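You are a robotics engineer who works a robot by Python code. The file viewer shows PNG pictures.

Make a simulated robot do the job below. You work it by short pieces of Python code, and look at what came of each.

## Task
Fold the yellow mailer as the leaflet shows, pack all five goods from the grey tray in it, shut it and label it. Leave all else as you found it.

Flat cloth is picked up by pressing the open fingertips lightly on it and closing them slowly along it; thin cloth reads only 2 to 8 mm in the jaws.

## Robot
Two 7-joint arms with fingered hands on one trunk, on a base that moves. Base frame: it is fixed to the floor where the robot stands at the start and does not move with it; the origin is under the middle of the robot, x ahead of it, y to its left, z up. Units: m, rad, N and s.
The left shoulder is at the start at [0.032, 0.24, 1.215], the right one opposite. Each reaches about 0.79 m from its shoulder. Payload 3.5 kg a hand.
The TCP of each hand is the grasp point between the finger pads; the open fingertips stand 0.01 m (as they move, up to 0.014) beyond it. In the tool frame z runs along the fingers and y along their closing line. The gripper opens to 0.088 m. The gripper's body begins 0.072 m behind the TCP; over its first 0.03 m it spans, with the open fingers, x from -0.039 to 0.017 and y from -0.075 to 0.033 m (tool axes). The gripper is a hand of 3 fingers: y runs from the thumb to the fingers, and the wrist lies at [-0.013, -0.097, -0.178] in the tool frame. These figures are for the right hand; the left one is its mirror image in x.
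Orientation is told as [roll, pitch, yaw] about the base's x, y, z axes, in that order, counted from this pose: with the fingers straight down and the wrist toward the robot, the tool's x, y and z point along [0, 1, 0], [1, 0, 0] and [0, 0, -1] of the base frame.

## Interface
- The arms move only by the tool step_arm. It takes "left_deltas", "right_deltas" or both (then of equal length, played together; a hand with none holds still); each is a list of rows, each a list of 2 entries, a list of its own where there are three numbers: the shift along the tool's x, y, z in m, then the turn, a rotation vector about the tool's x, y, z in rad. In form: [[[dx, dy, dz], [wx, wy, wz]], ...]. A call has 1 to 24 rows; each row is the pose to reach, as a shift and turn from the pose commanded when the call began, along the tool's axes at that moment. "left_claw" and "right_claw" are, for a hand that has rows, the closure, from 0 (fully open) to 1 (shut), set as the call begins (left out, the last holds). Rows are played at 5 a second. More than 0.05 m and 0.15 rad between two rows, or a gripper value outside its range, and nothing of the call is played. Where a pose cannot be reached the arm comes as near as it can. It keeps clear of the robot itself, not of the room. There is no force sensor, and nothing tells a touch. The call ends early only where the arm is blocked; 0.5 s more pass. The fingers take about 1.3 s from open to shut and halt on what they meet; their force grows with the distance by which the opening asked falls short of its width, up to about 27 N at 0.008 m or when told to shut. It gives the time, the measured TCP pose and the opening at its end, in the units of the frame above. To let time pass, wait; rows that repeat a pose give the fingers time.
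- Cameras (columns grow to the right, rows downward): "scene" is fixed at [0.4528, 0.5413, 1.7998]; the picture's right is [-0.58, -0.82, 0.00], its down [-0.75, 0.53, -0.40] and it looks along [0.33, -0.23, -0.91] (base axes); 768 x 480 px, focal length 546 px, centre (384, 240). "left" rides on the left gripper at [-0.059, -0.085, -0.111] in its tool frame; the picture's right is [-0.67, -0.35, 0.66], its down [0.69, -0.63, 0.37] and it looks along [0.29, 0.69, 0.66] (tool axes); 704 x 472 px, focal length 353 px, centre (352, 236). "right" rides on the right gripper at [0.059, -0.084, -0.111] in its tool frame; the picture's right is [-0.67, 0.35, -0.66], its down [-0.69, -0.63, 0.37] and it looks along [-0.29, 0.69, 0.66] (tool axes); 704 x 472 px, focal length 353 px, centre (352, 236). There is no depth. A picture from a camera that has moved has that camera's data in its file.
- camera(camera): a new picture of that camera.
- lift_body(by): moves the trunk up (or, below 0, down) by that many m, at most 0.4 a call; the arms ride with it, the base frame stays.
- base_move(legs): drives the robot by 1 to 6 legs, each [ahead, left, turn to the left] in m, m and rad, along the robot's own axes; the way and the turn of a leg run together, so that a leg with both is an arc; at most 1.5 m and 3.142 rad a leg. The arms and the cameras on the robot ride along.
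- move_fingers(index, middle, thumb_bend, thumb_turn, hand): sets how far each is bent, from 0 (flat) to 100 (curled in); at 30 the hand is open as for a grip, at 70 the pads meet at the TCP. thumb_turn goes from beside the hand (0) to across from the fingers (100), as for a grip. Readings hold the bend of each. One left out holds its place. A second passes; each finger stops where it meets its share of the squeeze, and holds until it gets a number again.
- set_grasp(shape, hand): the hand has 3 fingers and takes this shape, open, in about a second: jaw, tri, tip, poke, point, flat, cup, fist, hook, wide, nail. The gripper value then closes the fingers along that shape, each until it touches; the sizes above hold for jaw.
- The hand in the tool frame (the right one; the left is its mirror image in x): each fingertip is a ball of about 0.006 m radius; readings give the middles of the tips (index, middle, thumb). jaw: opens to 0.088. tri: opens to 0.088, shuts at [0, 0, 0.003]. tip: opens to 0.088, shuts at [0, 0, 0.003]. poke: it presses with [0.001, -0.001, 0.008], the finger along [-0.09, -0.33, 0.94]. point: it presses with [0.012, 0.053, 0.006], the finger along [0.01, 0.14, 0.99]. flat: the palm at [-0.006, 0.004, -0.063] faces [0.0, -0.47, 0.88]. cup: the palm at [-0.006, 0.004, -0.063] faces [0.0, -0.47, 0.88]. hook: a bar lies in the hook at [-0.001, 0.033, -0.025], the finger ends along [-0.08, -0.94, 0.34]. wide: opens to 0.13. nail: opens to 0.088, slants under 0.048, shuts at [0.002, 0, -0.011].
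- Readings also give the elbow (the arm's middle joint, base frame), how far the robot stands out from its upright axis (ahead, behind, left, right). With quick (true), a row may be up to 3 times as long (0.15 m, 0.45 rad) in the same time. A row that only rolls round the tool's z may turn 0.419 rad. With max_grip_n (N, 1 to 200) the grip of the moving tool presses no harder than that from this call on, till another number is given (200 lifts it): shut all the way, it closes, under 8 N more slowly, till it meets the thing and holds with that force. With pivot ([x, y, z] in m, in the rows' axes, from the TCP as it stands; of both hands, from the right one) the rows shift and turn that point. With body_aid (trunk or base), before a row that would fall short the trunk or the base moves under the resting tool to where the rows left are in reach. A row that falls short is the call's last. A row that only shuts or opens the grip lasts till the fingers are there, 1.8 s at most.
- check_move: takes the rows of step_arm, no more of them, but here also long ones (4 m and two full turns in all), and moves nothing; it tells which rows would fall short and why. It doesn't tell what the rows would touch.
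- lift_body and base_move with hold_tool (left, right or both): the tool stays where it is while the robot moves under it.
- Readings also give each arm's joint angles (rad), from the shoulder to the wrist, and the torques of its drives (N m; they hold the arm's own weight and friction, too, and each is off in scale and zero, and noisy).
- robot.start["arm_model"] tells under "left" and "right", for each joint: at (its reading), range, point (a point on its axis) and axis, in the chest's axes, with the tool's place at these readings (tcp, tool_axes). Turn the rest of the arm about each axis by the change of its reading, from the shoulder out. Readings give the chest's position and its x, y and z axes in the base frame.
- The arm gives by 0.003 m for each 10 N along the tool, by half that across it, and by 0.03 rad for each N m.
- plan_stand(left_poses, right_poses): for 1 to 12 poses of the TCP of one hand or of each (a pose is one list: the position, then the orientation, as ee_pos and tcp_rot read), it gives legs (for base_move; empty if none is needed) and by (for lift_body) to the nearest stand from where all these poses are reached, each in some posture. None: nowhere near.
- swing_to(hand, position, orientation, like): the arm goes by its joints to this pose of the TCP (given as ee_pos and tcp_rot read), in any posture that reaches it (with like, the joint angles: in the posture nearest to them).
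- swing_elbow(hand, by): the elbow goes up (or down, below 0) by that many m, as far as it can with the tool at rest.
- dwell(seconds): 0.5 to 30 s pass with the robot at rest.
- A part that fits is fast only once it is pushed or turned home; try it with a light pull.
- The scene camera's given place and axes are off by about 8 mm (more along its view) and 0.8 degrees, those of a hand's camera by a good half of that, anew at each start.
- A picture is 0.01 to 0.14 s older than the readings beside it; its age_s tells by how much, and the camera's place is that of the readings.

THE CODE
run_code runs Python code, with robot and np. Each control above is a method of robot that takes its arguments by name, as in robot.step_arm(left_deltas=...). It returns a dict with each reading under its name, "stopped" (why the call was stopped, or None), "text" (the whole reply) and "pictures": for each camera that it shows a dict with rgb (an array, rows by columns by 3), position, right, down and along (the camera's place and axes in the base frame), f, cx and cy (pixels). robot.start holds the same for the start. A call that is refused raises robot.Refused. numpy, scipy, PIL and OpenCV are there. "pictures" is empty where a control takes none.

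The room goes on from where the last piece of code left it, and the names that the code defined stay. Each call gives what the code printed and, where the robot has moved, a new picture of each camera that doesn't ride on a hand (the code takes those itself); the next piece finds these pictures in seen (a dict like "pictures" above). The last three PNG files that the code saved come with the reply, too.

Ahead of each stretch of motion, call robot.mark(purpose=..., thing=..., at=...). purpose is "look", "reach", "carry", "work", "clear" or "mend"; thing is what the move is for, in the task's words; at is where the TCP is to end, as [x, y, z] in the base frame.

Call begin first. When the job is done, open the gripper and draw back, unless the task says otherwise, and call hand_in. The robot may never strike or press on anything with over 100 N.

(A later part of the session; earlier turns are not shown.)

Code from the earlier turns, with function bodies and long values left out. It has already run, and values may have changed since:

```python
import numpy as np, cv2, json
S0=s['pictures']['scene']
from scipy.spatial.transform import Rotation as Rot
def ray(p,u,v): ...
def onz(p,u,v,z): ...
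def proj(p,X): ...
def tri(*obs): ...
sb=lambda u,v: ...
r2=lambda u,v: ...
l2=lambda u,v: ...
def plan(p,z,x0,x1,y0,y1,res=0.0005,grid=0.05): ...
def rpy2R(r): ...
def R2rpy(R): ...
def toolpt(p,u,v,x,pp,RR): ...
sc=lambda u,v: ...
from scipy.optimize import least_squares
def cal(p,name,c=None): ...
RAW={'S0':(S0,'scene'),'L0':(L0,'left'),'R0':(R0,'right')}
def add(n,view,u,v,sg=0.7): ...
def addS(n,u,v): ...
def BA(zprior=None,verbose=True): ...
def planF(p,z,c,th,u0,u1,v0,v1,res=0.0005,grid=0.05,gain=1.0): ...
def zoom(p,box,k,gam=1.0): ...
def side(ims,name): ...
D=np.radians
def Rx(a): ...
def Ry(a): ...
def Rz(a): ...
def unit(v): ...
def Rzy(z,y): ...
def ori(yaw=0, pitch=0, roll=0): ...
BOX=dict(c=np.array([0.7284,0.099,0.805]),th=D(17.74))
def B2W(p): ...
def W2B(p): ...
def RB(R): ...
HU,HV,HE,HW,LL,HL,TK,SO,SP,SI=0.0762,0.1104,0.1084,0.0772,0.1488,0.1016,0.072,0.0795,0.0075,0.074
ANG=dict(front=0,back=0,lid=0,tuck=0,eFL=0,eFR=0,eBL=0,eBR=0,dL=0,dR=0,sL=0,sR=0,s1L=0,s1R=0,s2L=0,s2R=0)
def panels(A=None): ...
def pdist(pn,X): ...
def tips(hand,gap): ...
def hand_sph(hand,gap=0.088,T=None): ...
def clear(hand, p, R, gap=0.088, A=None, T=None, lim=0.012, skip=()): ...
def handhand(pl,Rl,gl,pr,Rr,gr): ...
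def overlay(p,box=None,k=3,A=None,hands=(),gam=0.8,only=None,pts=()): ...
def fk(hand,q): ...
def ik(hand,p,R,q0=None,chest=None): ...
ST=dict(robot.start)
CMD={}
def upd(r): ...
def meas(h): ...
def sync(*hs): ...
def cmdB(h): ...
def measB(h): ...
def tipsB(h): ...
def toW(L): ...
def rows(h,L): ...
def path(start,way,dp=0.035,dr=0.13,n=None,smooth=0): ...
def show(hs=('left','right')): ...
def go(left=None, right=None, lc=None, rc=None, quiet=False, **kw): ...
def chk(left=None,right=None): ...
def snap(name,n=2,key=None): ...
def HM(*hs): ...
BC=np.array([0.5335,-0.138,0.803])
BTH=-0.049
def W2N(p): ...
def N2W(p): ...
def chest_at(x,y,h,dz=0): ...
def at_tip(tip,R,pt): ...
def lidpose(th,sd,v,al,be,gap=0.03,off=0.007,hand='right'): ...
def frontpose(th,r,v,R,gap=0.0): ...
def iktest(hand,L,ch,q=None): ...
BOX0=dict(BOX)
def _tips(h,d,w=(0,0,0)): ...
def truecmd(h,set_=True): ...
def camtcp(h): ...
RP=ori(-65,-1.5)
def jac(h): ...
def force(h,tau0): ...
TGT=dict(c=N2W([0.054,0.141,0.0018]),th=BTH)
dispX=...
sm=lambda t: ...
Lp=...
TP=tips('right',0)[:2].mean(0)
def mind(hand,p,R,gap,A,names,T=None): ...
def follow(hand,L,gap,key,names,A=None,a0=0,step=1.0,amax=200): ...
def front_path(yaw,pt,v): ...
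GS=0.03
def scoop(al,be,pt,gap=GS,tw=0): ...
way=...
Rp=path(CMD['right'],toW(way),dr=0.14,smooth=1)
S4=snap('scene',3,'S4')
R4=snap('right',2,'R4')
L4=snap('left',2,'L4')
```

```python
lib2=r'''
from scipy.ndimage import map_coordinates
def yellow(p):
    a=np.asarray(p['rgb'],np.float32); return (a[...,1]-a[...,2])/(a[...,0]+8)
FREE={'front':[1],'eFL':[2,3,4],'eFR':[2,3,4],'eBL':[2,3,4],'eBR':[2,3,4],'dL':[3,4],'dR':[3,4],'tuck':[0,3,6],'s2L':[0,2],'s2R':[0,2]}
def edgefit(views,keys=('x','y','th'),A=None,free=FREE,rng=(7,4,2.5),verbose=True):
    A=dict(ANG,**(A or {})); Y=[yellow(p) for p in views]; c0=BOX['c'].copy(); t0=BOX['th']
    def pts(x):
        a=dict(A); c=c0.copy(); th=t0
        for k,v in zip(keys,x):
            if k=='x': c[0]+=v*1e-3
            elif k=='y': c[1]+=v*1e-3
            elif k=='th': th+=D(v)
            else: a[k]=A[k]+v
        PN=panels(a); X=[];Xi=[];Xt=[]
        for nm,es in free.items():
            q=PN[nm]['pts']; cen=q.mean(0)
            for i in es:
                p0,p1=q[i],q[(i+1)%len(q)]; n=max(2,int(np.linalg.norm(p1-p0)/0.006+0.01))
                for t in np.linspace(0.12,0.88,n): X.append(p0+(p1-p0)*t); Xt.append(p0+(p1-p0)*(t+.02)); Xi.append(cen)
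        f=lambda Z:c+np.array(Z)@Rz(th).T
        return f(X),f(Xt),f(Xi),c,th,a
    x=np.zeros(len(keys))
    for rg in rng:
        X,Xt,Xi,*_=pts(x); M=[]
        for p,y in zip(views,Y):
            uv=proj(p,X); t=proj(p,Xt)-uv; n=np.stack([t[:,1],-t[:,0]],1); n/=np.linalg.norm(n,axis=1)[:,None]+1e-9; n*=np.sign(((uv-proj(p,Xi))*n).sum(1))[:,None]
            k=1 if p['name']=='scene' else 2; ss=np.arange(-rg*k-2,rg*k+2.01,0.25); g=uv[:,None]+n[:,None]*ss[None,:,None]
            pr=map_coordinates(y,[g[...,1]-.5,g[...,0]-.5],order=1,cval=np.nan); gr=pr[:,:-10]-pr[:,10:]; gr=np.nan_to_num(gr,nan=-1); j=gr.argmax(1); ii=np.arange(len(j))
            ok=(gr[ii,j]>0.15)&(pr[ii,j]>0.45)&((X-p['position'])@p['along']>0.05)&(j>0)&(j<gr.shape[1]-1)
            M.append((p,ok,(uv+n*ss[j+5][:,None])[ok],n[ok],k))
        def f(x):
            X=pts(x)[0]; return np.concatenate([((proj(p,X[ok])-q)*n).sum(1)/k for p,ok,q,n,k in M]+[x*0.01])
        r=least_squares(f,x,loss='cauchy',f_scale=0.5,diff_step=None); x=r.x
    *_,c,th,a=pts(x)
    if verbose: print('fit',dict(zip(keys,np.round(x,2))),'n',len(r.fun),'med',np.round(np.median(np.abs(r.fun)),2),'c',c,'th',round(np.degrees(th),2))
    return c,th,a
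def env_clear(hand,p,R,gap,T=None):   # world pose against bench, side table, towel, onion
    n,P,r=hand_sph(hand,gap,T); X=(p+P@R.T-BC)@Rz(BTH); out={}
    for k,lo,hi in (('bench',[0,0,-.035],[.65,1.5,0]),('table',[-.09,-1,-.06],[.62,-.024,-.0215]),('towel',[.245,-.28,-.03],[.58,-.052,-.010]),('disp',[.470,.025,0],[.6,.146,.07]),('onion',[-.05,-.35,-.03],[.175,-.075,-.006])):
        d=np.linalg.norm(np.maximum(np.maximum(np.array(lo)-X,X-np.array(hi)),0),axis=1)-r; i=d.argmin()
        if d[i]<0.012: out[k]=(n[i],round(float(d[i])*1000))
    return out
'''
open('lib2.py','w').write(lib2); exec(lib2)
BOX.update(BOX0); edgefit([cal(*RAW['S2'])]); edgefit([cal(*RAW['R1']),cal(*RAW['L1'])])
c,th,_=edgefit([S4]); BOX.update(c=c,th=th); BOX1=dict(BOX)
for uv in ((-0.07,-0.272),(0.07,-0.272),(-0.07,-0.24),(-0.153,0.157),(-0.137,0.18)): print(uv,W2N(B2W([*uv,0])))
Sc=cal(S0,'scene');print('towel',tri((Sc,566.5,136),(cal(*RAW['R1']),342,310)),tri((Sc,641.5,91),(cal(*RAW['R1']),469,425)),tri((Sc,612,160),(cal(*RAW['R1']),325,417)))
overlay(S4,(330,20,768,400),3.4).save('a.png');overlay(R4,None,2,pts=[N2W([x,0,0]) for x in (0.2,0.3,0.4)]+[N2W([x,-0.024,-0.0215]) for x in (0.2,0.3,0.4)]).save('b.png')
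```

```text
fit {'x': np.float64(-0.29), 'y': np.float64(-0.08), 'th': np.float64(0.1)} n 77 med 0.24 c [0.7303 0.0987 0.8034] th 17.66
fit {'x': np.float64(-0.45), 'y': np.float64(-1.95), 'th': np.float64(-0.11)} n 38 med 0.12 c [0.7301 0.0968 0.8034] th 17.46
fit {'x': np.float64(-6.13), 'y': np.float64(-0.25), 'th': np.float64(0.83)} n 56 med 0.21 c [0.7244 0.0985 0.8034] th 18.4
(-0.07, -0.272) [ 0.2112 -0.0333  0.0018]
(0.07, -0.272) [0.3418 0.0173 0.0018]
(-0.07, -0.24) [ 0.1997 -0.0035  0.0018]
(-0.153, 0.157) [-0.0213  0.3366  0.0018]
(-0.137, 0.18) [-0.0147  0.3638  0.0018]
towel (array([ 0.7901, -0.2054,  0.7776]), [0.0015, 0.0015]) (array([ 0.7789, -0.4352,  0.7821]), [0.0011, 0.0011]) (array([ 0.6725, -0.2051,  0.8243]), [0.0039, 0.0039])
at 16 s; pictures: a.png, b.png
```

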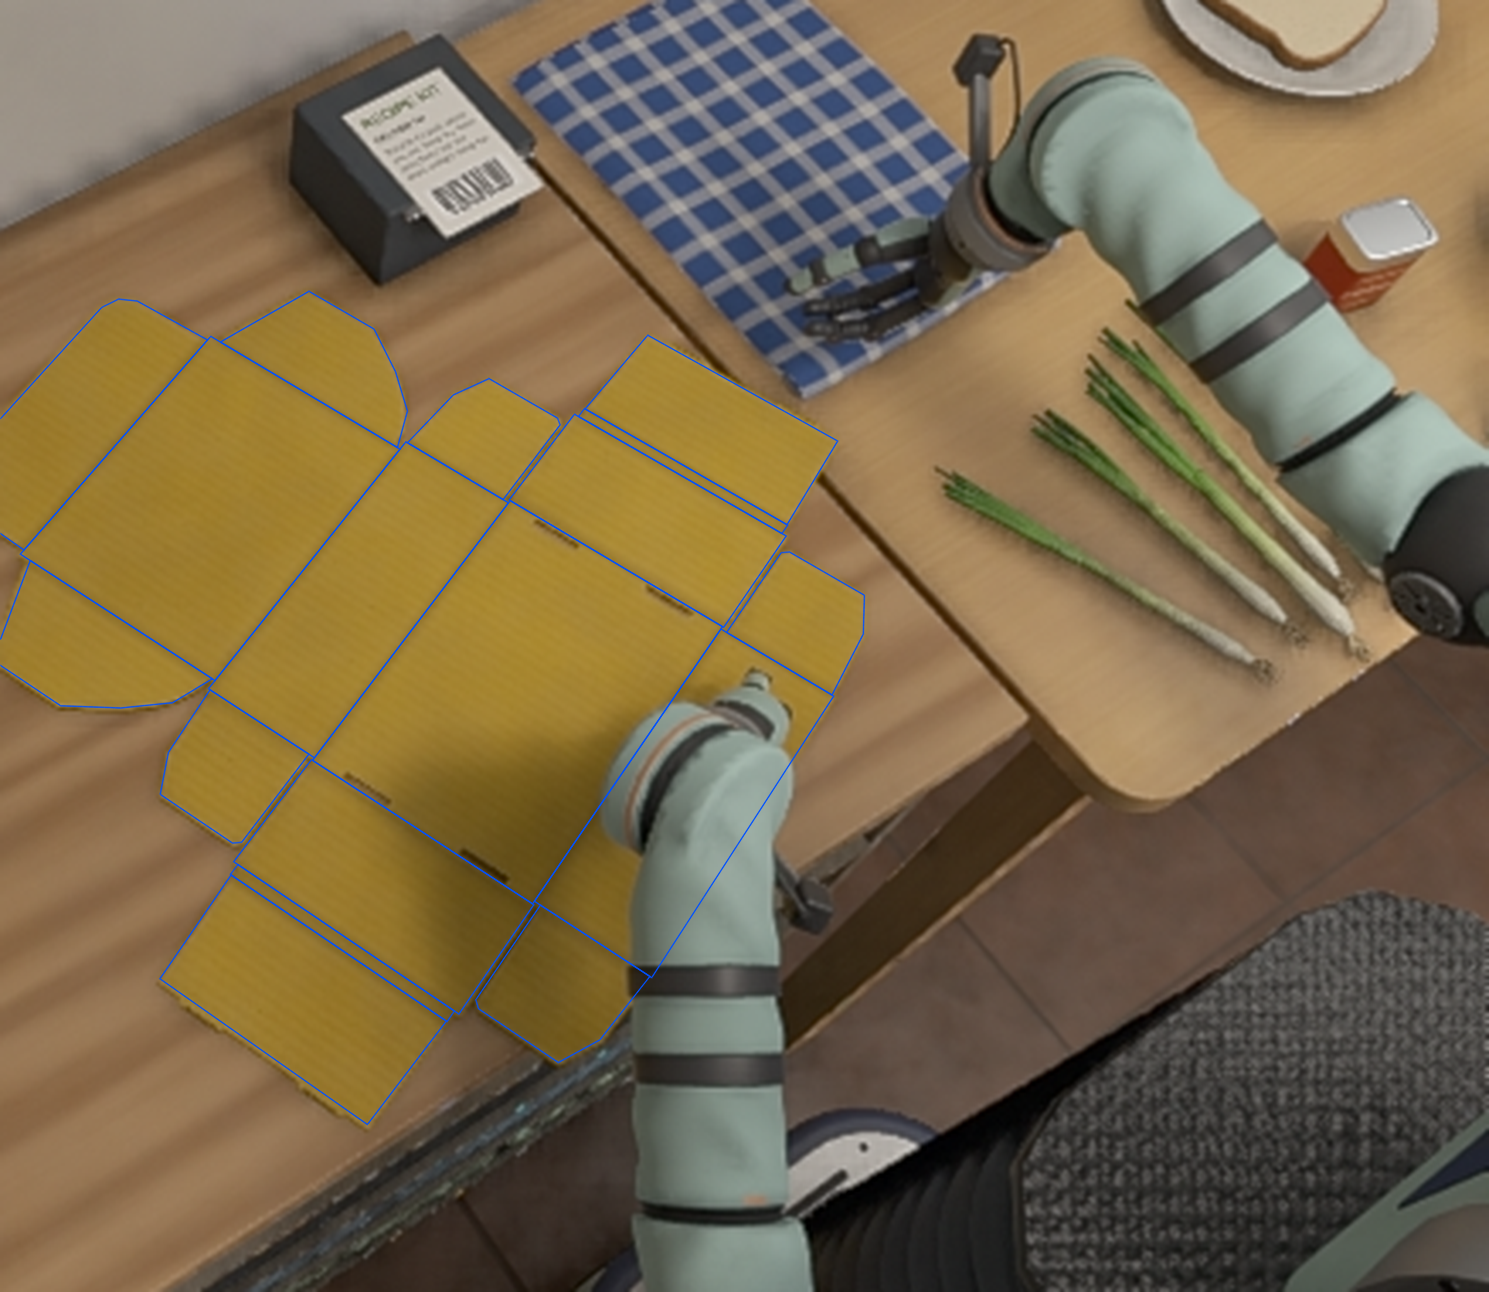

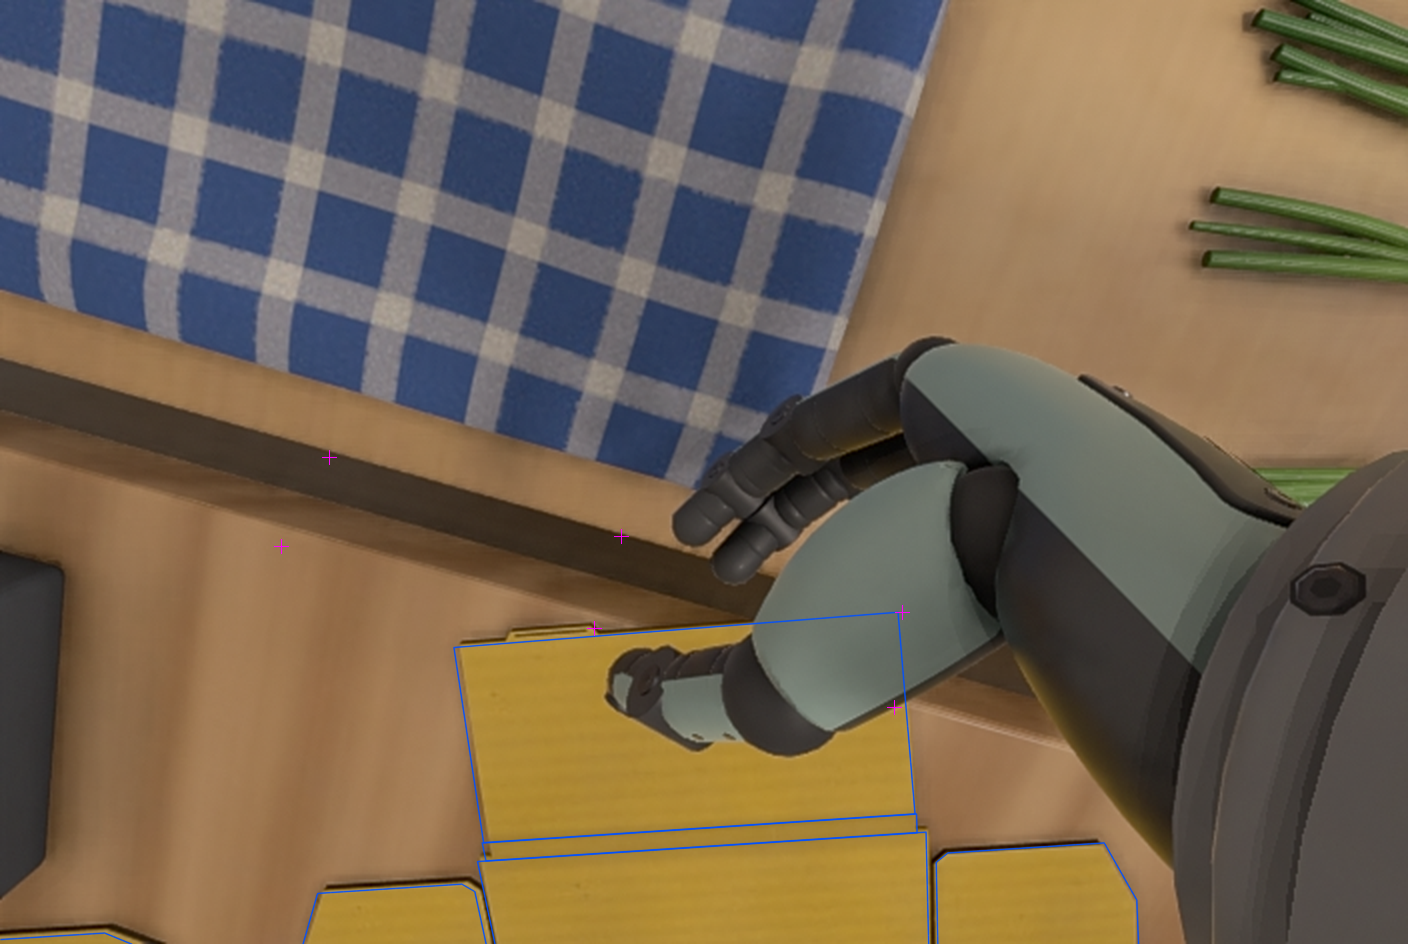

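```python
BOX.update(TGT)
for yaw,roll,u,v in ((-90,20,-0.015,0.04),(-90,-20,-0.015,0.04),(-75,20,-0.015,0.04),(-45,0,-0.015,0.04),(-45,15,-0.01,0.04),(-60,20,-0.01,0.04)):
    R=ori(yaw,-1,roll); print(yaw,roll,'z',R[:,2],[clear('left',np.array([u,v,0.009]),R,0.088,dict(back=b),skip=('base',),lim=0.03) for b in (120,135)])
BOX.update(BOX1)
def pinchR(al,be): return Rzy([np.sin(D(al))*np.cos(D(be)),np.cos(D(al))*np.cos(D(be)),-np.sin(D(be))],[0,0,-1])
PP=np.array([-0.049,-0.259,-0.001]); print('pinch',W2N(B2W(PP)))
for al,be in ((35,28),(25,28),(35,33)):
    R=pinchR(al,be)
    for g,dz in ((0.02,0),(0.02,0.003),(0.002,0),(0.002,0.003)):
        p=PP+[0,0,dz]-R@np.array([0,0,0.003]); T=p+tips('right',g)@R.T
        print(al,be,g,dz,env_clear('right',B2W(p),RB(R),g),clear('right',p,R,g),np.round(W2N(B2W(T)),3).tolist())
# friction torque at the pinch
G=[]
for pn in panels().values():
    U,V=np.meshgrid(np.arange(-.2,.4,.01),np.arange(-.3,.3,.01)); X=np.c_[U.ravel(),V.ravel(),0*U.ravel()]; G.append(X[pdist(pn,X)<1e-6])
G=np.vstack(G); print('area',len(G)*1e-4,'com',G.mean(0))
def slide(n,ka,kb,kc):
    out=[]
    for i in range(n+1):
        t=i/n; out.append(dict(c=BOX1['c']+(TGT['c']-BOX1['c'])*np.array([np.interp(t,*ka),np.interp(t,*kb),0]),th=BOX1['th']+(BTH-BOX1['th'])*np.interp(t,*kc)))
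    return out
for ks in ((([0,.6,1],[0,.85,1]),([0,.6,1],[0,.2,1]),([0,.6,1],[0,.5,1])),(([0,.5,1],[0,.75,1]),([0,.5,1],[0,.15,1]),([0,.5,1],[0,.4,1])),(([0,.25,.55,1],[0,.4,.8,1]),([0,.25,.55,1],[0,.05,.25,1]),([0,.25,.55,1],[0,.15,.5,1]))):
    Q=slide(20,*ks); tq=[];dm=[]
    for a,b in zip(Q[:-1],Q[1:]):
        BOX.update(a); X=B2W(G); pp=B2W(PP); BOX.update(b); v=B2W(G)-X; v/=np.linalg.norm(v,axis=1)[:,None]
        tq.append(np.cross(X-pp,v)[:,2].mean()); dm.append(min(pdist(pn,W2B(dispX)).min() for pn in panels().values()))
    print(np.round(tq,2),'\n',np.round(dm,3))
BOX.update(BOX1)
```

```text
-90 20 z [ 0.342  -0.0164 -0.9395] [{'lid': ('wrist', -3), 'dL': ('wrist', -11), 'tuck': ('wrist', 3), 'sL': ('thuT', 15)}, {'lid': ('flange', -30), 'dL': ('flange', -29), 'tuck': ('wrist', -6), 'sL': ('thuT', 15)}]
-90 -20 z [-0.342  -0.0164 -0.9395] [{'back': ('palm', 6), 'eBL': ('flange', 17), 'lid': ('palm', -13), 'dL': ('flange', -8), 'sL': ('thuT', 15)}, {'back': ('mid', -1), 'eBL': ('flange', 29), 'lid': ('thb', -11), 'dL': ('cam', -2), 'sL': ('thuT', 15)}]
-75 20 z [ 0.3346  0.0727 -0.9395] [{'lid': ('wrist', 9), 'dL': ('wrist', 8), 'tuck': ('wrist', 10), 'sL': ('thuT', 17)}, {'back': ('mid', 19), 'lid': ('wrist', -40), 'dL': ('wrist', -40), 'tuck': ('wrist', -28), 'sL': ('thuT', 17)}]
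-45 0 z [ 0.0123 -0.0123 -0.9998] [{'front': ('thuT', 21), 'back': ('mid', 12), 'lid': ('wrist', -4), 'dL': ('wrist', -5), 'tuck': ('wrist', -2), 'sL': ('thuT', 30)}, {'front': ('thuT', 21), 'back': ('mid', -7), 'lid': ('flange', -29), 'dL': ('wrist', -29), 'tuck': ('wrist', -22), 'sL': ('thuT', 30)}]
-45 15 z [ 0.1949  0.1711 -0.9658] [{'front': ('thuT', 26), 'back': ('mid', 13), 'lid': ('mid', 14), 'dL': ('wrist', 22), 'tuck': ('wrist', 17), 'sL': ('thuT', 29)}, {'front': ('thuT', 26), 'back': ('mid', -6), 'lid': ('wrist', -38), 'dL': ('wrist', -17), 'tuck': ('wrist', -47), 'sL': ('thuT', 29)}]
-60 20 z [ 0.3044  0.1568 -0.9395] [{'back': ('mid', 24), 'lid': ('wrist', 18), 'dL': ('wrist', 19), 'tuck': ('wrist', 17), 'sL': ('thuT', 22)}, {'back': ('mid', 4), 'lid': ('wrist', -37), 'dL': ('wrist', -27), 'tuck': ('wrist', -43), 'sL': ('thuT', 22)}]
pinch [ 0.2261 -0.0136  0.0008]
35 28 0.02 0 {'bench': ('thuT', 11), 'table': ('mid', 2)} {'s2R': ('thuT', 8)} [[0.229, -0.022, -0.013], [0.215, -0.019, -0.013], [0.228, -0.007, 0.015]]
35 28 0.02 0.003 {'table': ('mid', 5)} {'s2R': ('mid', 5)} [[0.229, -0.022, -0.01], [0.215, -0.019, -0.01], [0.228, -0.007, 0.018]]
35 28 0.002 0 {'bench': ('thuT', 8), 'table': ('mid', 5)} {'s2R': ('thuT', 0)} [[0.23, -0.018, -0.005], [0.216, -0.015, -0.005], [0.227, -0.011, 0.007]]
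35 28 0.002 0.003 {'bench': ('midT', 9), 'table': ('mid', 8)} {'s2R': ('idx', -2)} [[0.23, -0.018, -0.002], [0.216, -0.015, -0.002], [0.227, -0.011, 0.01]]
25 28 0.02 0 {'bench': ('thuT', 11), 'table': ('mid', 2), 'towel': ('idx', 7)} {'s2R': ('thuT', 8)} [[0.231, -0.021, -0.013], [0.216, -0.02, -0.013], [0.227, -0.007, 0.015]]
25 28 0.02 0.003 {'table': ('mid', 5), 'towel': ('idx', 7)} {'s2R': ('mid', 5)} [[0.231, -0.021, -0.01], [0.216, -0.02, -0.01], [0.227, -0.007, 0.018]]
25 28 0.002 0 {'bench': ('thuT', 7), 'table': ('mid', 5), 'towel': ('idx', 8)} {'s2R': ('thuT', 0)} [[0.231, -0.017, -0.005], [0.216, -0.016, -0.005], [0.226, -0.011, 0.007]]
25 28 0.002 0.003 {'bench': ('thuT', 9), 'table': ('mid', 8), 'towel': ('idx', 9)} {'s2R': ('idx', -2)} [[0.231, -0.017, -0.002], [0.216, -0.016, -0.002], [0.226, -0.011, 0.01]]
35 33 0.02 0 {'bench': ('thuT', 10), 'table': ('idxT', 3)} {'s2R': ('mid', 6)} [[0.229, -0.023, -0.013], [0.215, -0.02, -0.013], [0.228, -0.006, 0.015]]
35 33 0.02 0.003 {'table': ('idxT', 6)} {'s2R': ('mid', 3)} [[0.229, -0.023, -0.01], [0.215, -0.02, -0.01], [0.228, -0.006, 0.018]]
35 33 0.002 0 {'bench': ('thuT', 7), 'table': ('mid', 9)} {'s2R': ('thuT', -1)} [[0.23, -0.019, -0.005], [0.216, -0.015, -0.005], [0.227, -0.011, 0.007]]
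35 33 0.002 0.003 {'bench': ('thuT', 9), 'table': ('mid', 12)} {'s2R': ('idx', -3)} [[0.23, -0.019, -0.002], [0.216, -0.015, -0.002], [0.227, -0.011, 0.01]]
area 0.1937 com [0.0757 0.     0.    ]
[ 0.22  0.22  0.22  0.22  0.22  0.21  0.21  0.21  0.21  0.21  0.2   0.2  -0.07 -0.07 -0.08 -0.09 -0.09 -0.1  -0.1  -0.11] 
 [0.031 0.028 0.025 0.025 0.031 0.04  0.05  0.06  0.069 0.067 0.062 0.06  0.046 0.034 0.029 0.029 0.033 0.037 0.04  0.042]
[ 0.23  0.23  0.23  0.23  0.22  0.22  0.22  0.22  0.22  0.22 -0.03 -0.04 -0.04 -0.05 -0.06 -0.06 -0.07 -0.07 -0.08 -0.08] 
 [0.031 0.029 0.026 0.028 0.034 0.043 0.053 0.064 0.074 0.072 0.057 0.044 0.033 0.024 0.022 0.026 0.031 0.035 0.039 0.042]
[ 0.25  0.25  0.25  0.25  0.25  0.17  0.17  0.16  0.16  0.16  0.15 -0.05 -0.05 -0.06 -0.06 -0.07 -0.07 -0.08 -0.08 -0.09] 
 [0.033 0.032 0.031 0.033 0.039 0.045 0.054 0.063 0.069 0.06  0.052 0.041 0.03  0.025 0.024 0.028 0.032 0.036 0.039 0.042]
at 16 s; pictures: none, as the robot has not moved
```

```python
truecmd('right'); truecmd('left')
RPn=pinchR(28,28); az=np.array([np.sin(D(28)),np.cos(D(28)),0]); pP=PP+[0,0,0.002]-RPn@np.array([0,0,0.003])
way=[(pP-az*0.027+[0,0,0.03],RPn),(pP-az*0.026+[0,0,0.001],RPn),(pP-az*0.012,RPn),(pP,RPn)]
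Rp=path(CMD['right'],toW(way[:1]),dp=0.025)+toW(way[1:])
Rp=path(CMD['right'],toW(way[:1]),dp=0.025)+path(toW(way[:1])[0],toW(way[1:2]),dp=0.015)+toW(way[2:])
for p,R in Rp: print(np.round(W2N(p),3),env_clear('right',p,R,0.022),clear('right',W2B(p),Rz(-BOX['th'])@R,0.022))
BOX.update(TGT); RLp=ori(-55,-1,33); pLp=np.array([-0.012,0.04,0.0])
T=np.array([[-0.0047,0.0495,0.0017],[0.0097,0.05,0.0033],[-0.0002,-0.0503,0.0005]])@RLp.T; print(T)
print([clear('left',pLp+[0,0,.007],RLp,0.088,dict(back=b),lim=0.03) for b in (120,135)])
Lq=path(CMD['left'],toW([(np.array([0.01,0.05,0.02]),RP),(pLp+[0,0,0.028],RLp)]),n=len(Rp))
BOX.update(BOX1)
print(chk(Lq,Rp).split('\n')[0])
robot.mark(purpose='mend',thing='yellow mailer: pinch its overhanging corner',at=Rp[-1][0].tolist())
go(Lq,Rp,lc=0.0,rc=0.75)
print(W2N(B2W(tipsB('right'))))
R5=snap('right',2);L5=snap('left',2)
overlay(R5,None,2).save('b.png');overlay(L5,None,2).save('c.png')
```

```text
right cmd fix mm [ 0.5 -0.5 -0.2] deg [-0.1  -0.08  0.01]
left cmd fix mm [-0.2 -0.3 -0.2] deg [ 0.   -0.04  0.02]
[ 0.266 -0.046  0.054] {} {}
[ 0.252 -0.045  0.048] {} {}
[ 0.237 -0.044  0.041] {} {}
[ 0.223 -0.043  0.034] {} {}
[ 0.223 -0.043  0.02 ] {} {'s2R': ('midT', 8)}
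[ 0.223 -0.042  0.005] {'table': ('mid', 4), 'towel': ('idx', 12)} {'s2R': ('thuT', 12)}
[ 0.224 -0.028  0.004] {'table': ('mid', 3), 'towel': ('idx', 10)} {'s2R': ('midT', 8)}
[ 0.226 -0.016  0.004] {'table': ('mid', 3), 'towel': ('idx', 9)} {'s2R': ('mid', 7)}
[[ 0.026  -0.0423 -0.0031]
 [ 0.0368 -0.0352  0.0034]
 [-0.0288  0.0412 -0.0014]]
[{'base': ('idxT', -3), 'front': ('thu', 29), 'sL': ('thuT', 23)}, {'base': ('idxT', -3), 'front': ('thu', 29), 'back': ('mid', 10), 'lid': ('wrist', -5), 'dL': ('wrist', 13), 'tuck': ('wrist', -10), 'sL': ('thuT', 23)}]
every row is in reach
t 26.7 ["left joints allow a turn about the tool's z of: [5.236, -0.698]", "right joints allow a turn about the tool's z of: [0.349, -2.269]"]
left B [-0.1517 -0.0104  0.0266] err mm [-1.5  0.1 -1.4] deg [ 0.1  0.2 -0.1] gap 0.0812 bend [30.0, 30.0, 36.0, 98.0] q [ 0.17  0.23 -0.8   2.02  0.18 -1.4   0.17]
right B [-0.0501 -0.2637  0.0041] err mm [ 0.9 -2.2  1.7] deg [-0.5  0.3  0.2] gap 0.022 bend [61.0, 61.0, 60.0, 100.0] q [ 0.72  0.2   0.1   0.96  1.18 -1.88  2.31]
[[ 0.2316 -0.0239 -0.0099]
 [ 0.217  -0.0229 -0.0087]
 [ 0.2279 -0.0091  0.0195]]
at 30 s; pictures: scene, b.png, c.png
```

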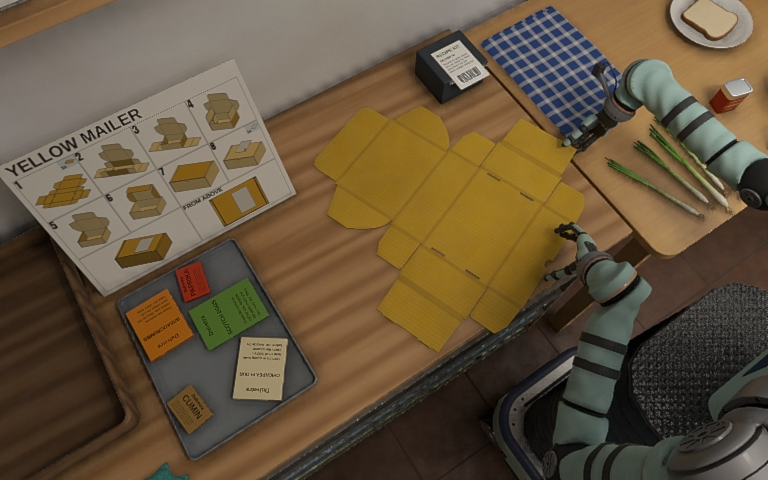

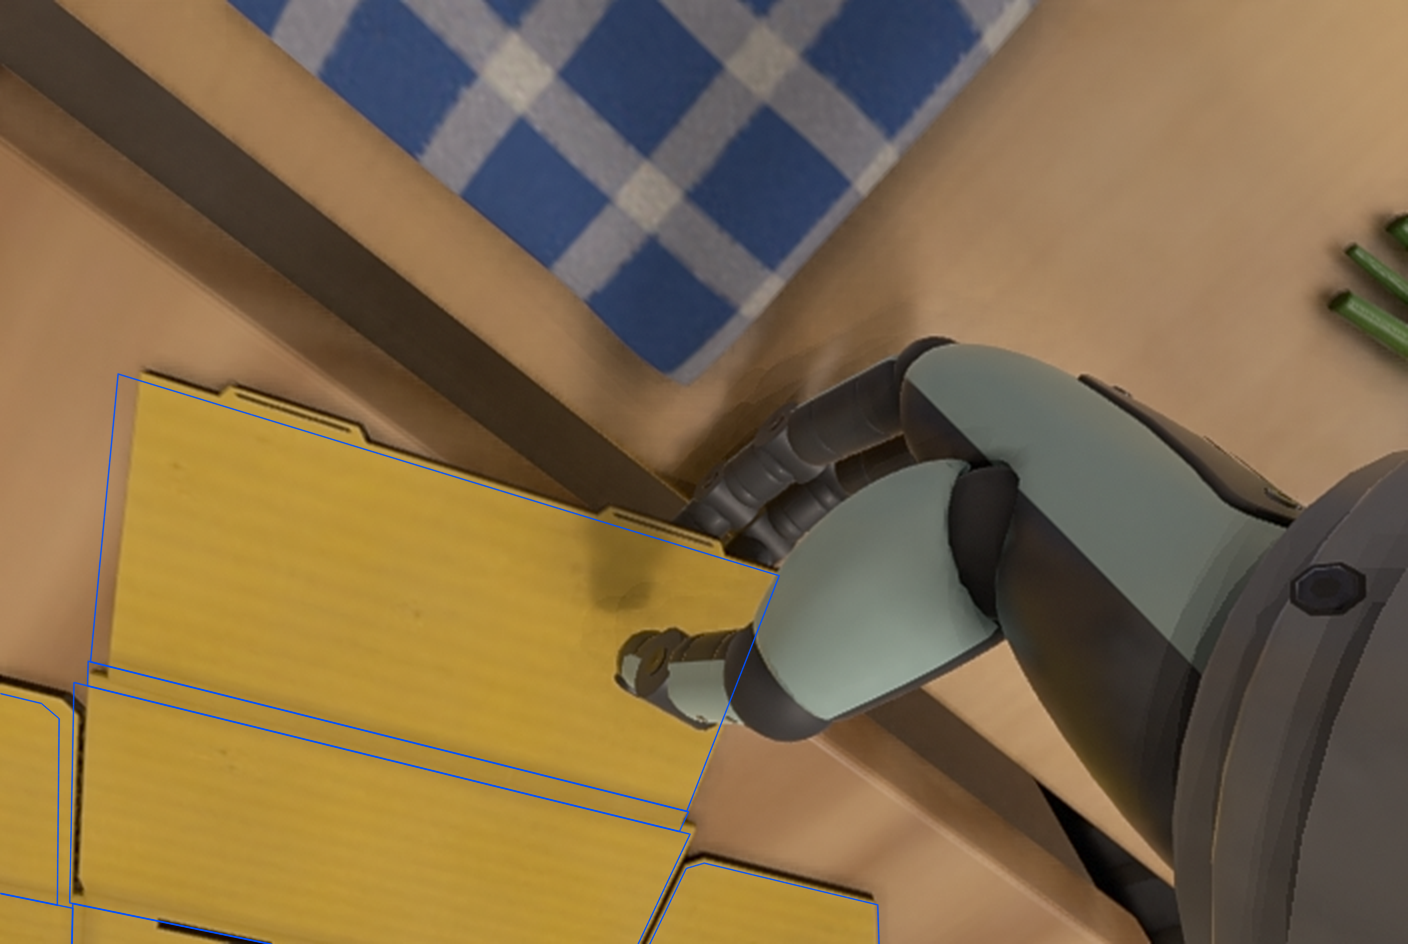

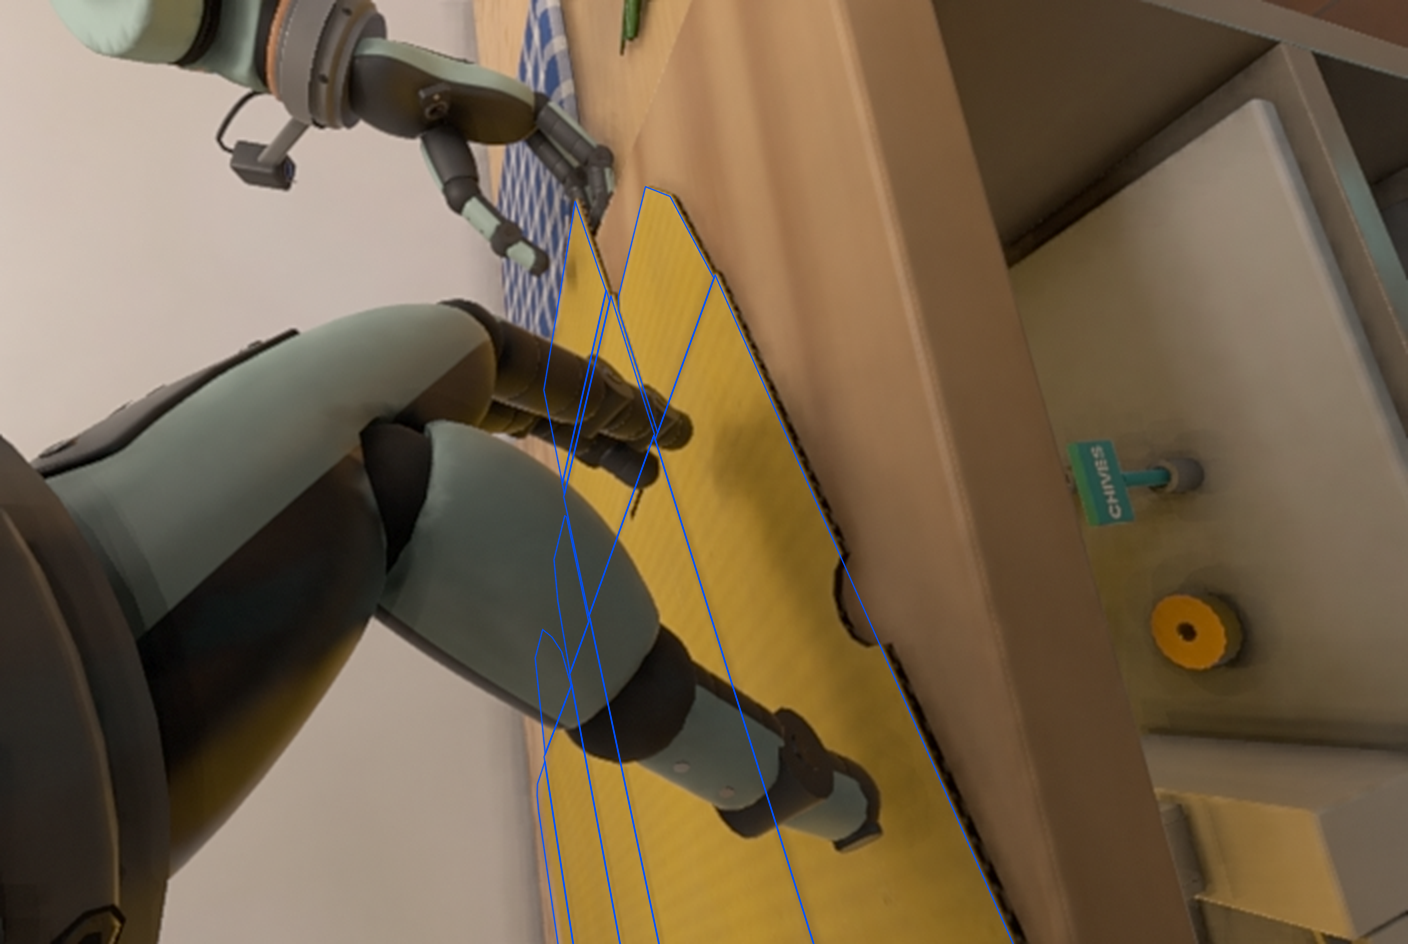

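```python
pP2=pP+az*0.005
robot.mark(purpose='reach',thing='yellow mailer',at=B2W(pP2).tolist())
go(right=toW([(pP2,RPn)]),quiet=True)
go(right=toW([(pP2,RPn)]),rc=1.0)
print(ST['right_fingertips'])
R6=snap('right',2); L6=snap('left',2)
side([zoom(R6,(200,180,480,400),2.6,0.7),zoom(L6,(200,20,400,200),3.2,0.7)],'a.png')
```

```text
t 33.4 ["right joints allow a turn about the tool's z of: [0.349, -2.269]"]
right B [-0.0476 -0.2585  0.003 ] err mm [ 0.7 -1.4  0.6] deg [-0.   0.2  0. ] gap 0.0008 bend [70.0, 70.0, 70.0, 100.0] q [ 0.72  0.2   0.1   0.96  1.18 -1.86  2.31]
[[0.0047, 0.0047, 0.0029], [-0.0079, 0.0066, 0.0033], [-0.0004, -0.004, 0.0009]]
at 36 s; pictures: scene, a.png
```

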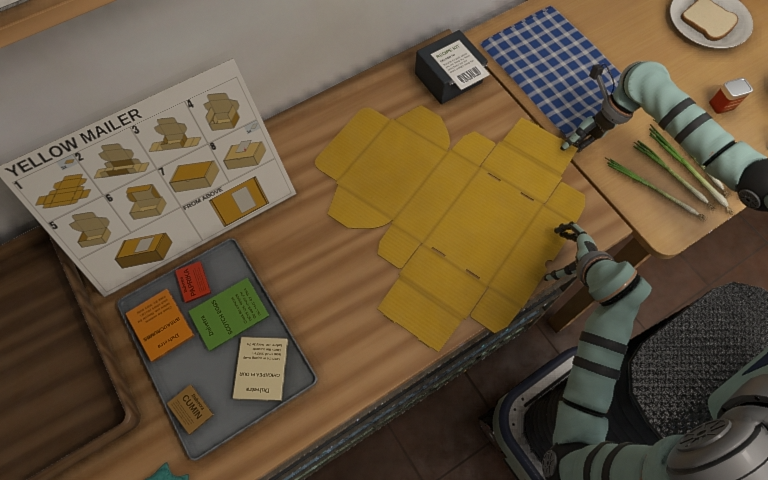

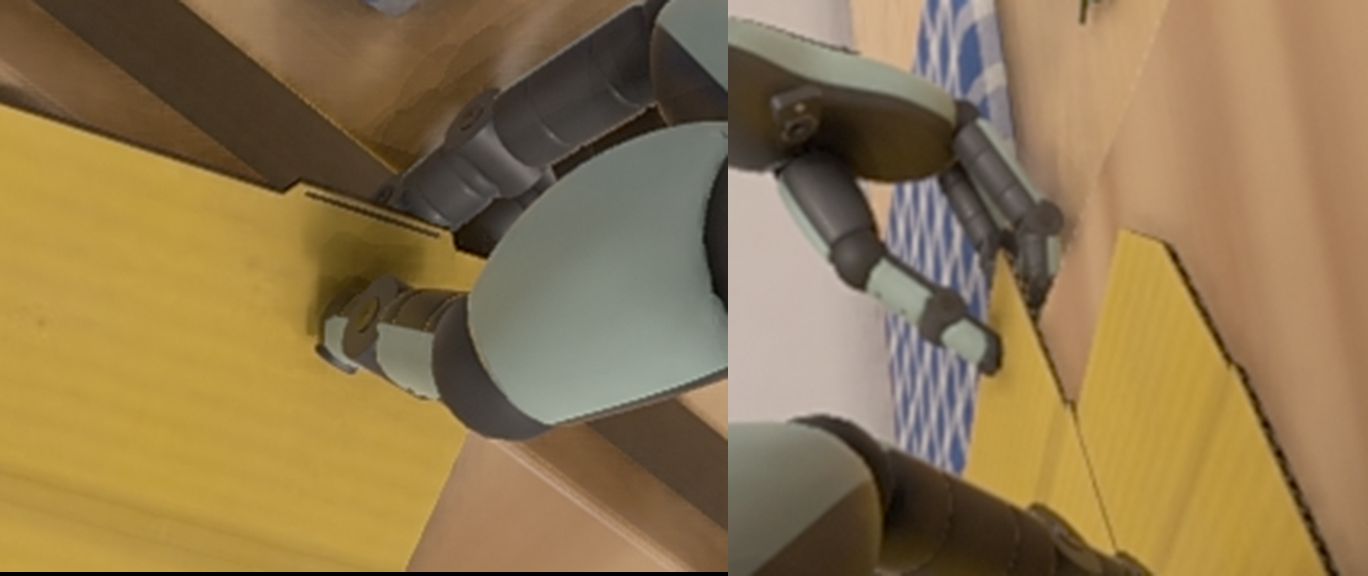

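```python
def pinchpose(phi,extra):
    h=np.array([0,-HV,0]); Rr=Rx(-D(phi)); return h+Rr@(pP2-h),Rx(-D(phi+extra))@RPn
KS=(([0,.6,1],[0,.85,1]),([0,.6,1],[0,.2,1]),([0,.6,1],[0,.45,1]))
Q=slide(20,*KS); Rp=[]
for i,(phi,ex) in zip((0,1,2,3,5),((3,1),(6,3),(8,5),(9.5,6),(9.5,6))):
    BOX.update(Q[i]); Rp+=toW([pinchpose(phi,ex)]); print(W2N(Rp[-1][0]),Rp[-1][1][:,2],env_clear('right',*Rp[-1],0.002))
full=[]
for q in Q[6:]: BOX.update(q); full+=toW([pinchpose(9.5,6)])
print(chk(right=Rp+full).split('\n')[0],[env_clear('right',*f,0.002) for f in full[::3]])
BOX.update(Q[5]); print(BOX)
robot.mark(purpose='work',thing='yellow mailer: pull it to the bench corner',at=full[-1][0].tolist())
go(right=Rp)
S7=snap('scene',2); L7=snap('left',2)
c,th,a=edgefit([S7],free={k:v for k,v in FREE.items() if k!='s2R'},rng=(12,7,4,2.5))
overlay(S7,(330,20,768,400),3.4,A=dict(sR=9.5)).save('a.png');overlay(L7,None,2,A=dict(sR=9.5)).save('c.png')
```

```text
[ 0.2263 -0.011   0.0119] [ 0.1582  0.8377 -0.5227] {'bench': ('midT', 6)}
[ 0.2134 -0.013   0.0195] [ 0.1845  0.7893 -0.5856] {'bench': ('midT', 12)}
[ 0.2005 -0.015   0.0246] [ 0.2077  0.7459 -0.6328] {}
[ 0.1877 -0.0171  0.0284] [ 0.2258  0.7158 -0.6607] {}
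[ 0.1625 -0.0221  0.0284] [ 0.2456  0.7093 -0.6607] {}
every row is in reach [{}, {}, {}, {}, {}]
{'c': array([0.6787, 0.0903, 0.8034]), 'th': np.float64(0.25167931154705486)}
t 40.4 ["right joints allow a turn about the tool's z of: [0.524, -6.283]"]
right B [-0.0466 -0.2549  0.0244] err mm [ 1.4 -0.  -2.2] deg [ 0.1 -0.2  0.2] gap 0.0008 bend [70.0, 70.0, 70.0, 100.0] q [ 0.44  0.21 -0.08  1.57  1.11 -2.11  2.72]
fit {'x': np.float64(21.21), 'y': np.float64(-1.77), 'th': np.float64(-4.15)} n 46 med 0.31 c [0.6999 0.0886 0.8034] th 10.27
at 43 s; pictures: scene, a.png, c.png
```

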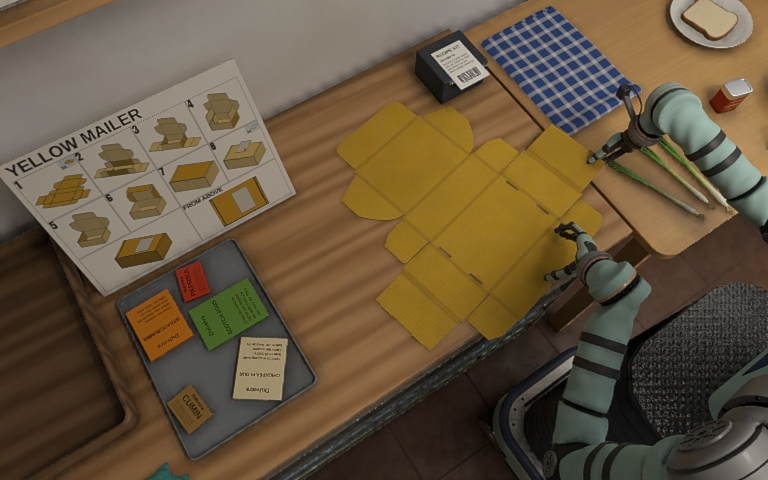

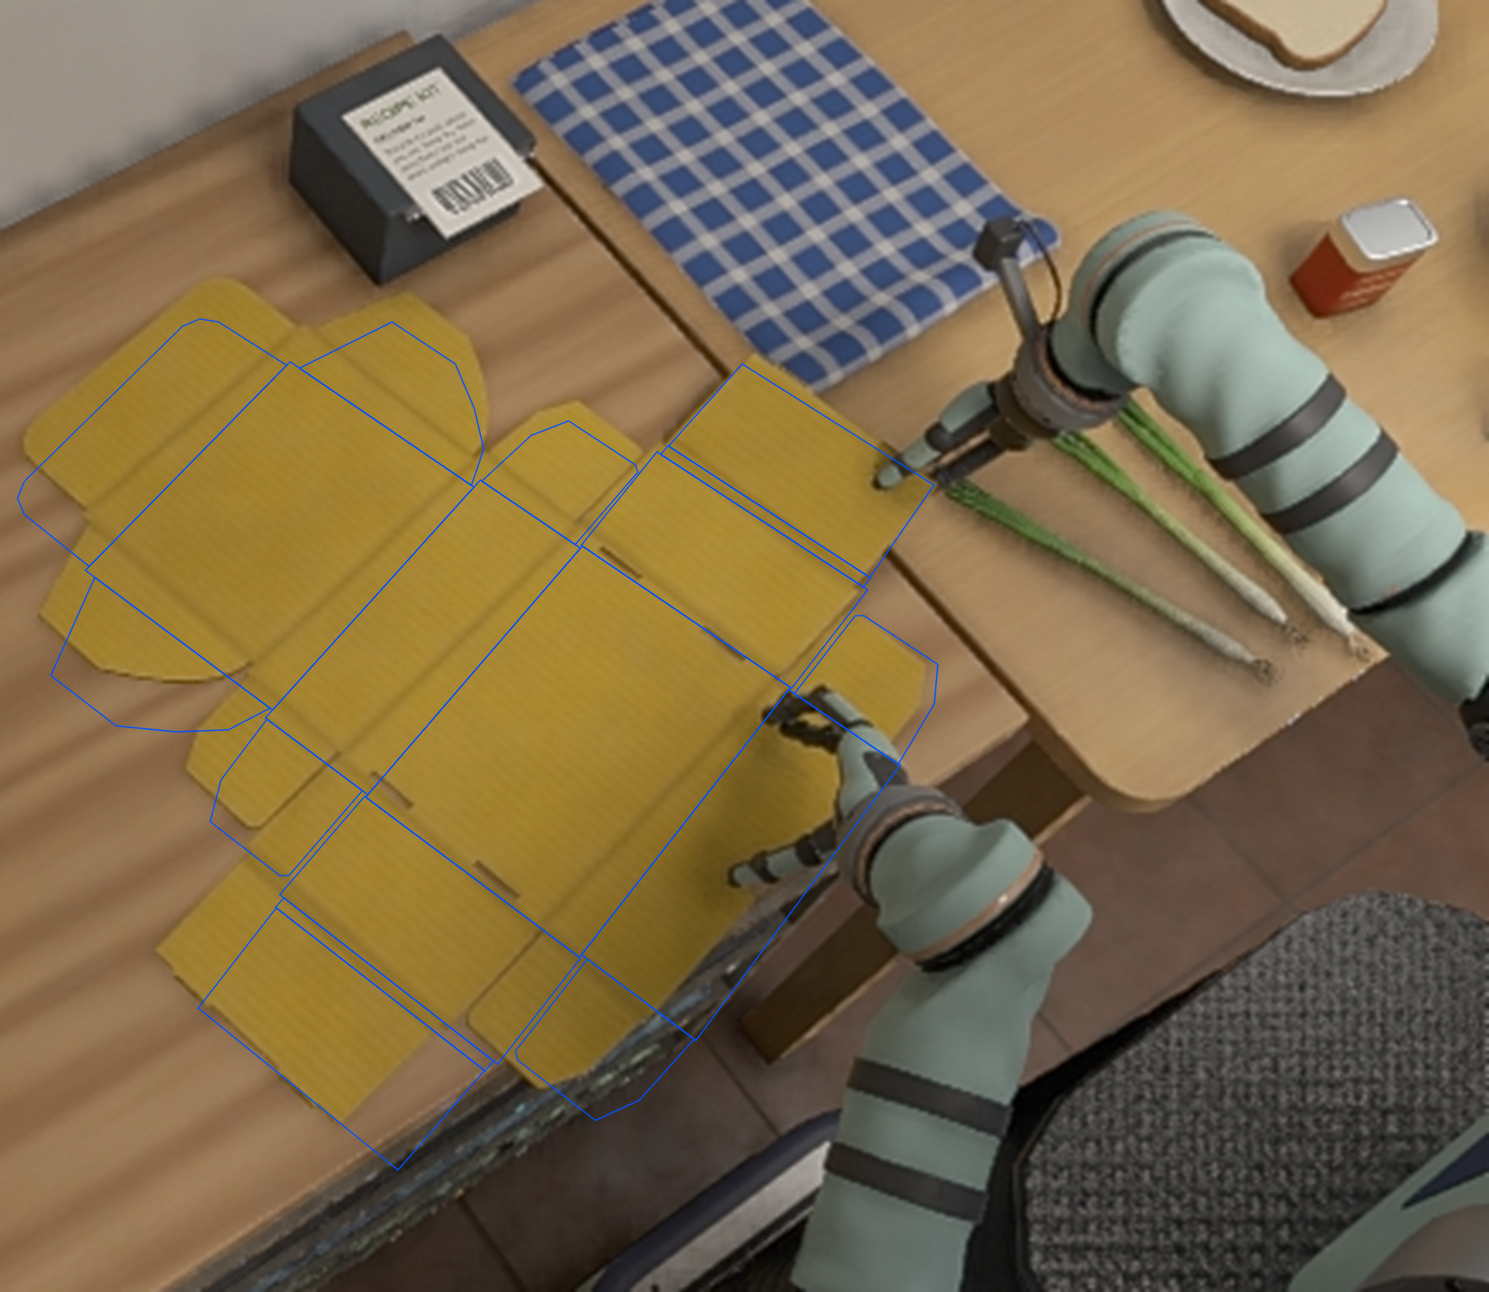

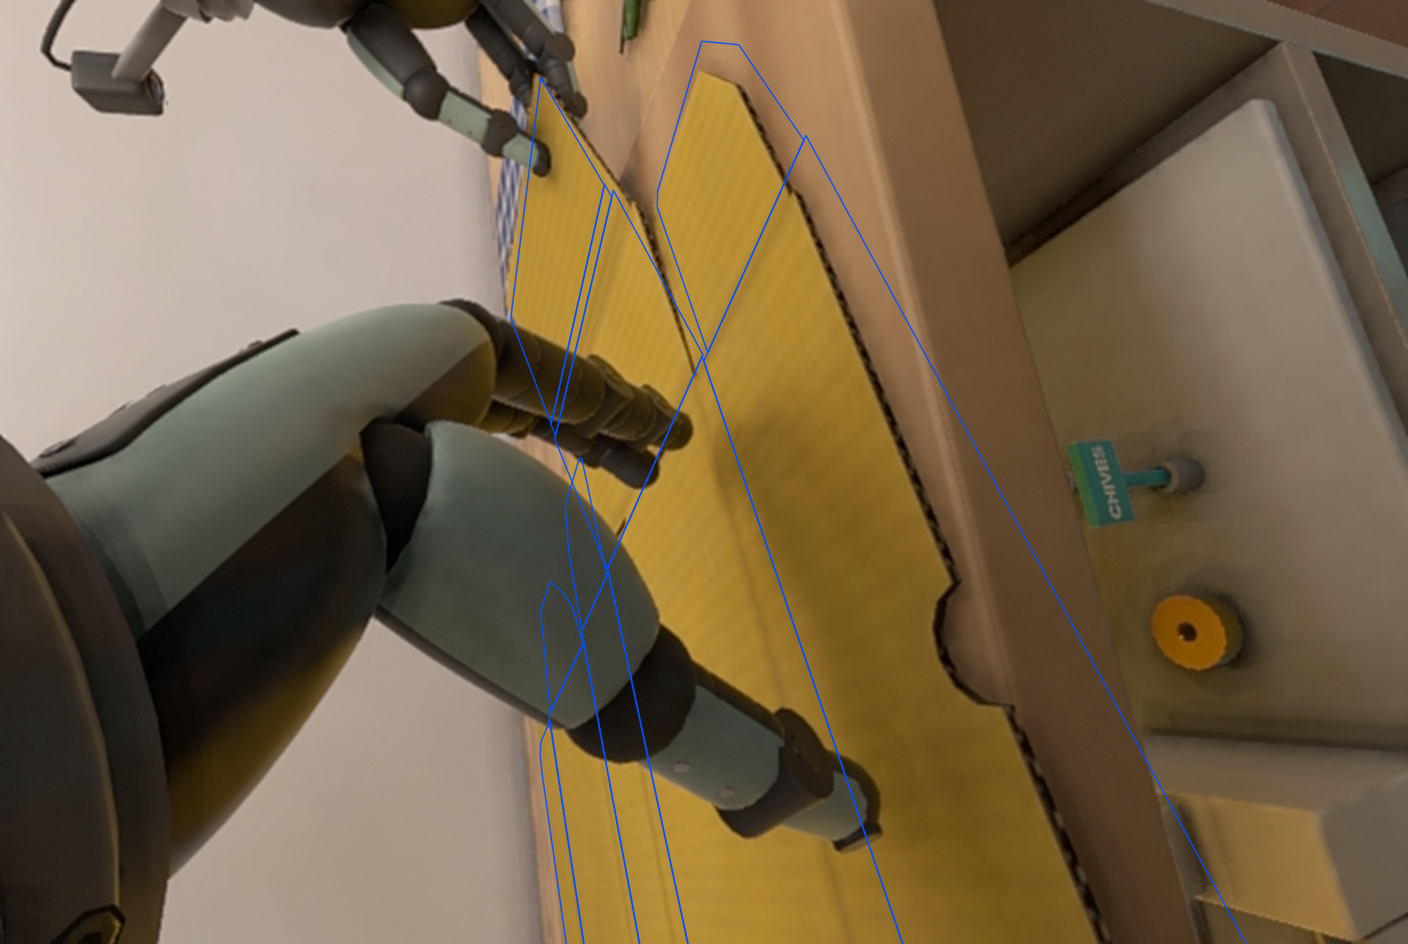

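```python
c,th,a=edgefit([S7],free={k:v for k,v in FREE.items() if k!='s2R'},rng=(12,7,4,2.5),verbose=False); BOX.update(c=c,th=th)
c,th,a=edgefit([S7],free={k:v for k,v in FREE.items() if k!='s2R'}); BOX.update(c=c,th=th); BOX2=dict(BOX)
print('pinch in box frame',cmdB('right')[0]+cmdB('right')[1]@[0,0,.003])
robot.mark(purpose='reach',thing='yellow mailer: steer it by its base',at=B2W([-0.02,0.05,0]).tolist())
r=upd(robot.set_grasp(shape='wide',hand='left')); print(r['stopped'],ST['left_fingertips'],ST['left_bend'],ST['left_finger_gap'])
TL=np.array(ST['left_fingertips'])
BOX.update(TGT)
for yaw,pt,roll in ((-55,4,25),(-60,4,30),(-45,4,20),(-50,4,15)):
    R=ori(yaw,pt,roll); p=np.array([0.012,0.0,0.006])-R@TL[0]
    print(yaw,pt,roll,p,(p+TL@R.T).round(4).tolist(),[clear('left',p,R,T=TL,A=dict(back=b),lim=0.02,skip=('base',)) for b in (125,135)])
BOX.update(BOX2)
```

```text
fit {'x': np.float64(0.2), 'y': np.float64(-0.04), 'th': np.float64(0.01)} n 46 med 0.21 c [0.7001 0.0885 0.8034] th 10.27
pinch in box frame [-0.049  -0.2497  0.0246]
None [[-0.0053, 0.0704, -0.0106], [0.0093, 0.0689, -0.0089], [-0.0002, -0.0698, -0.0132]] [13.0, 17.0, 0.0, 100.0] 0.1269
-55 4 25 [-0.021   0.0633  0.0036] [[0.012, 0.0, 0.006], [0.0228, 0.009, 0.0107], [-0.0652, 0.1163, 0.0203]] [{'front': ('thuT', 18), 'eFL': ('thuT', 19), 'lid': ('wrist', 16), 'dL': ('wrist', 19), 'tuck': ('wrist', 13), 'sL': ('thuT', 14)}, {'front': ('thuT', 18), 'eFL': ('thuT', 19), 'back': ('mid', 11), 'lid': ('wrist', -22), 'dL': ('wrist', -16), 'tuck': ('wrist', -33), 'sL': ('thuT', 14)}]
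-60 4 30 [-0.0148  0.0662  0.0044] [[0.012, 0.0, 0.006], [0.0231, 0.0077, 0.0119], [-0.0551, 0.1224, 0.0206]] [{'tuck': ('wrist', 19), 'sL': ('thuT', 15)}, {'back': ('mid', 13), 'lid': ('wrist', -18), 'dL': ('wrist', -14), 'tuck': ('wrist', -27), 'sL': ('thuT', 15)}]
-45 4 20 [-0.032   0.0561  0.0028] [[0.012, 0.0, 0.006], [0.0212, 0.011, 0.0095], [-0.0839, 0.1014, 0.02]] [{'front': ('thuT', 14), 'eFL': ('thuT', 15), 'lid': ('wrist', 19), 'tuck': ('wrist', 14), 'sL': ('thuT', 17)}, {'front': ('thuT', 14), 'eFL': ('thuT', 15), 'back': ('mid', 11), 'lid': ('wrist', -20), 'dL': ('wrist', -4), 'tuck': ('wrist', -33), 'sL': ('thuT', 17)}]
-50 4 15 [-0.0275  0.0593  0.0021] [[0.012, -0.0, 0.006], [0.0223, 0.0104, 0.0082], [-0.0745, 0.1097, 0.0196]] [{'front': ('thuT', 14), 'eFL': ('thuT', 14), 'lid': ('wrist', 2), 'dL': ('wrist', 5), 'tuck': ('wrist', -3), 'sL': ('thuT', 14)}, {'front': ('thuT', 14), 'eFL': ('thuT', 14), 'back': ('mid', 8), 'lid': ('wrist', -33), 'dL': ('wrist', -28), 'tuck': ('wrist', -42), 'sL': ('thuT', 14)}]
at 45 s; pictures: scene
```

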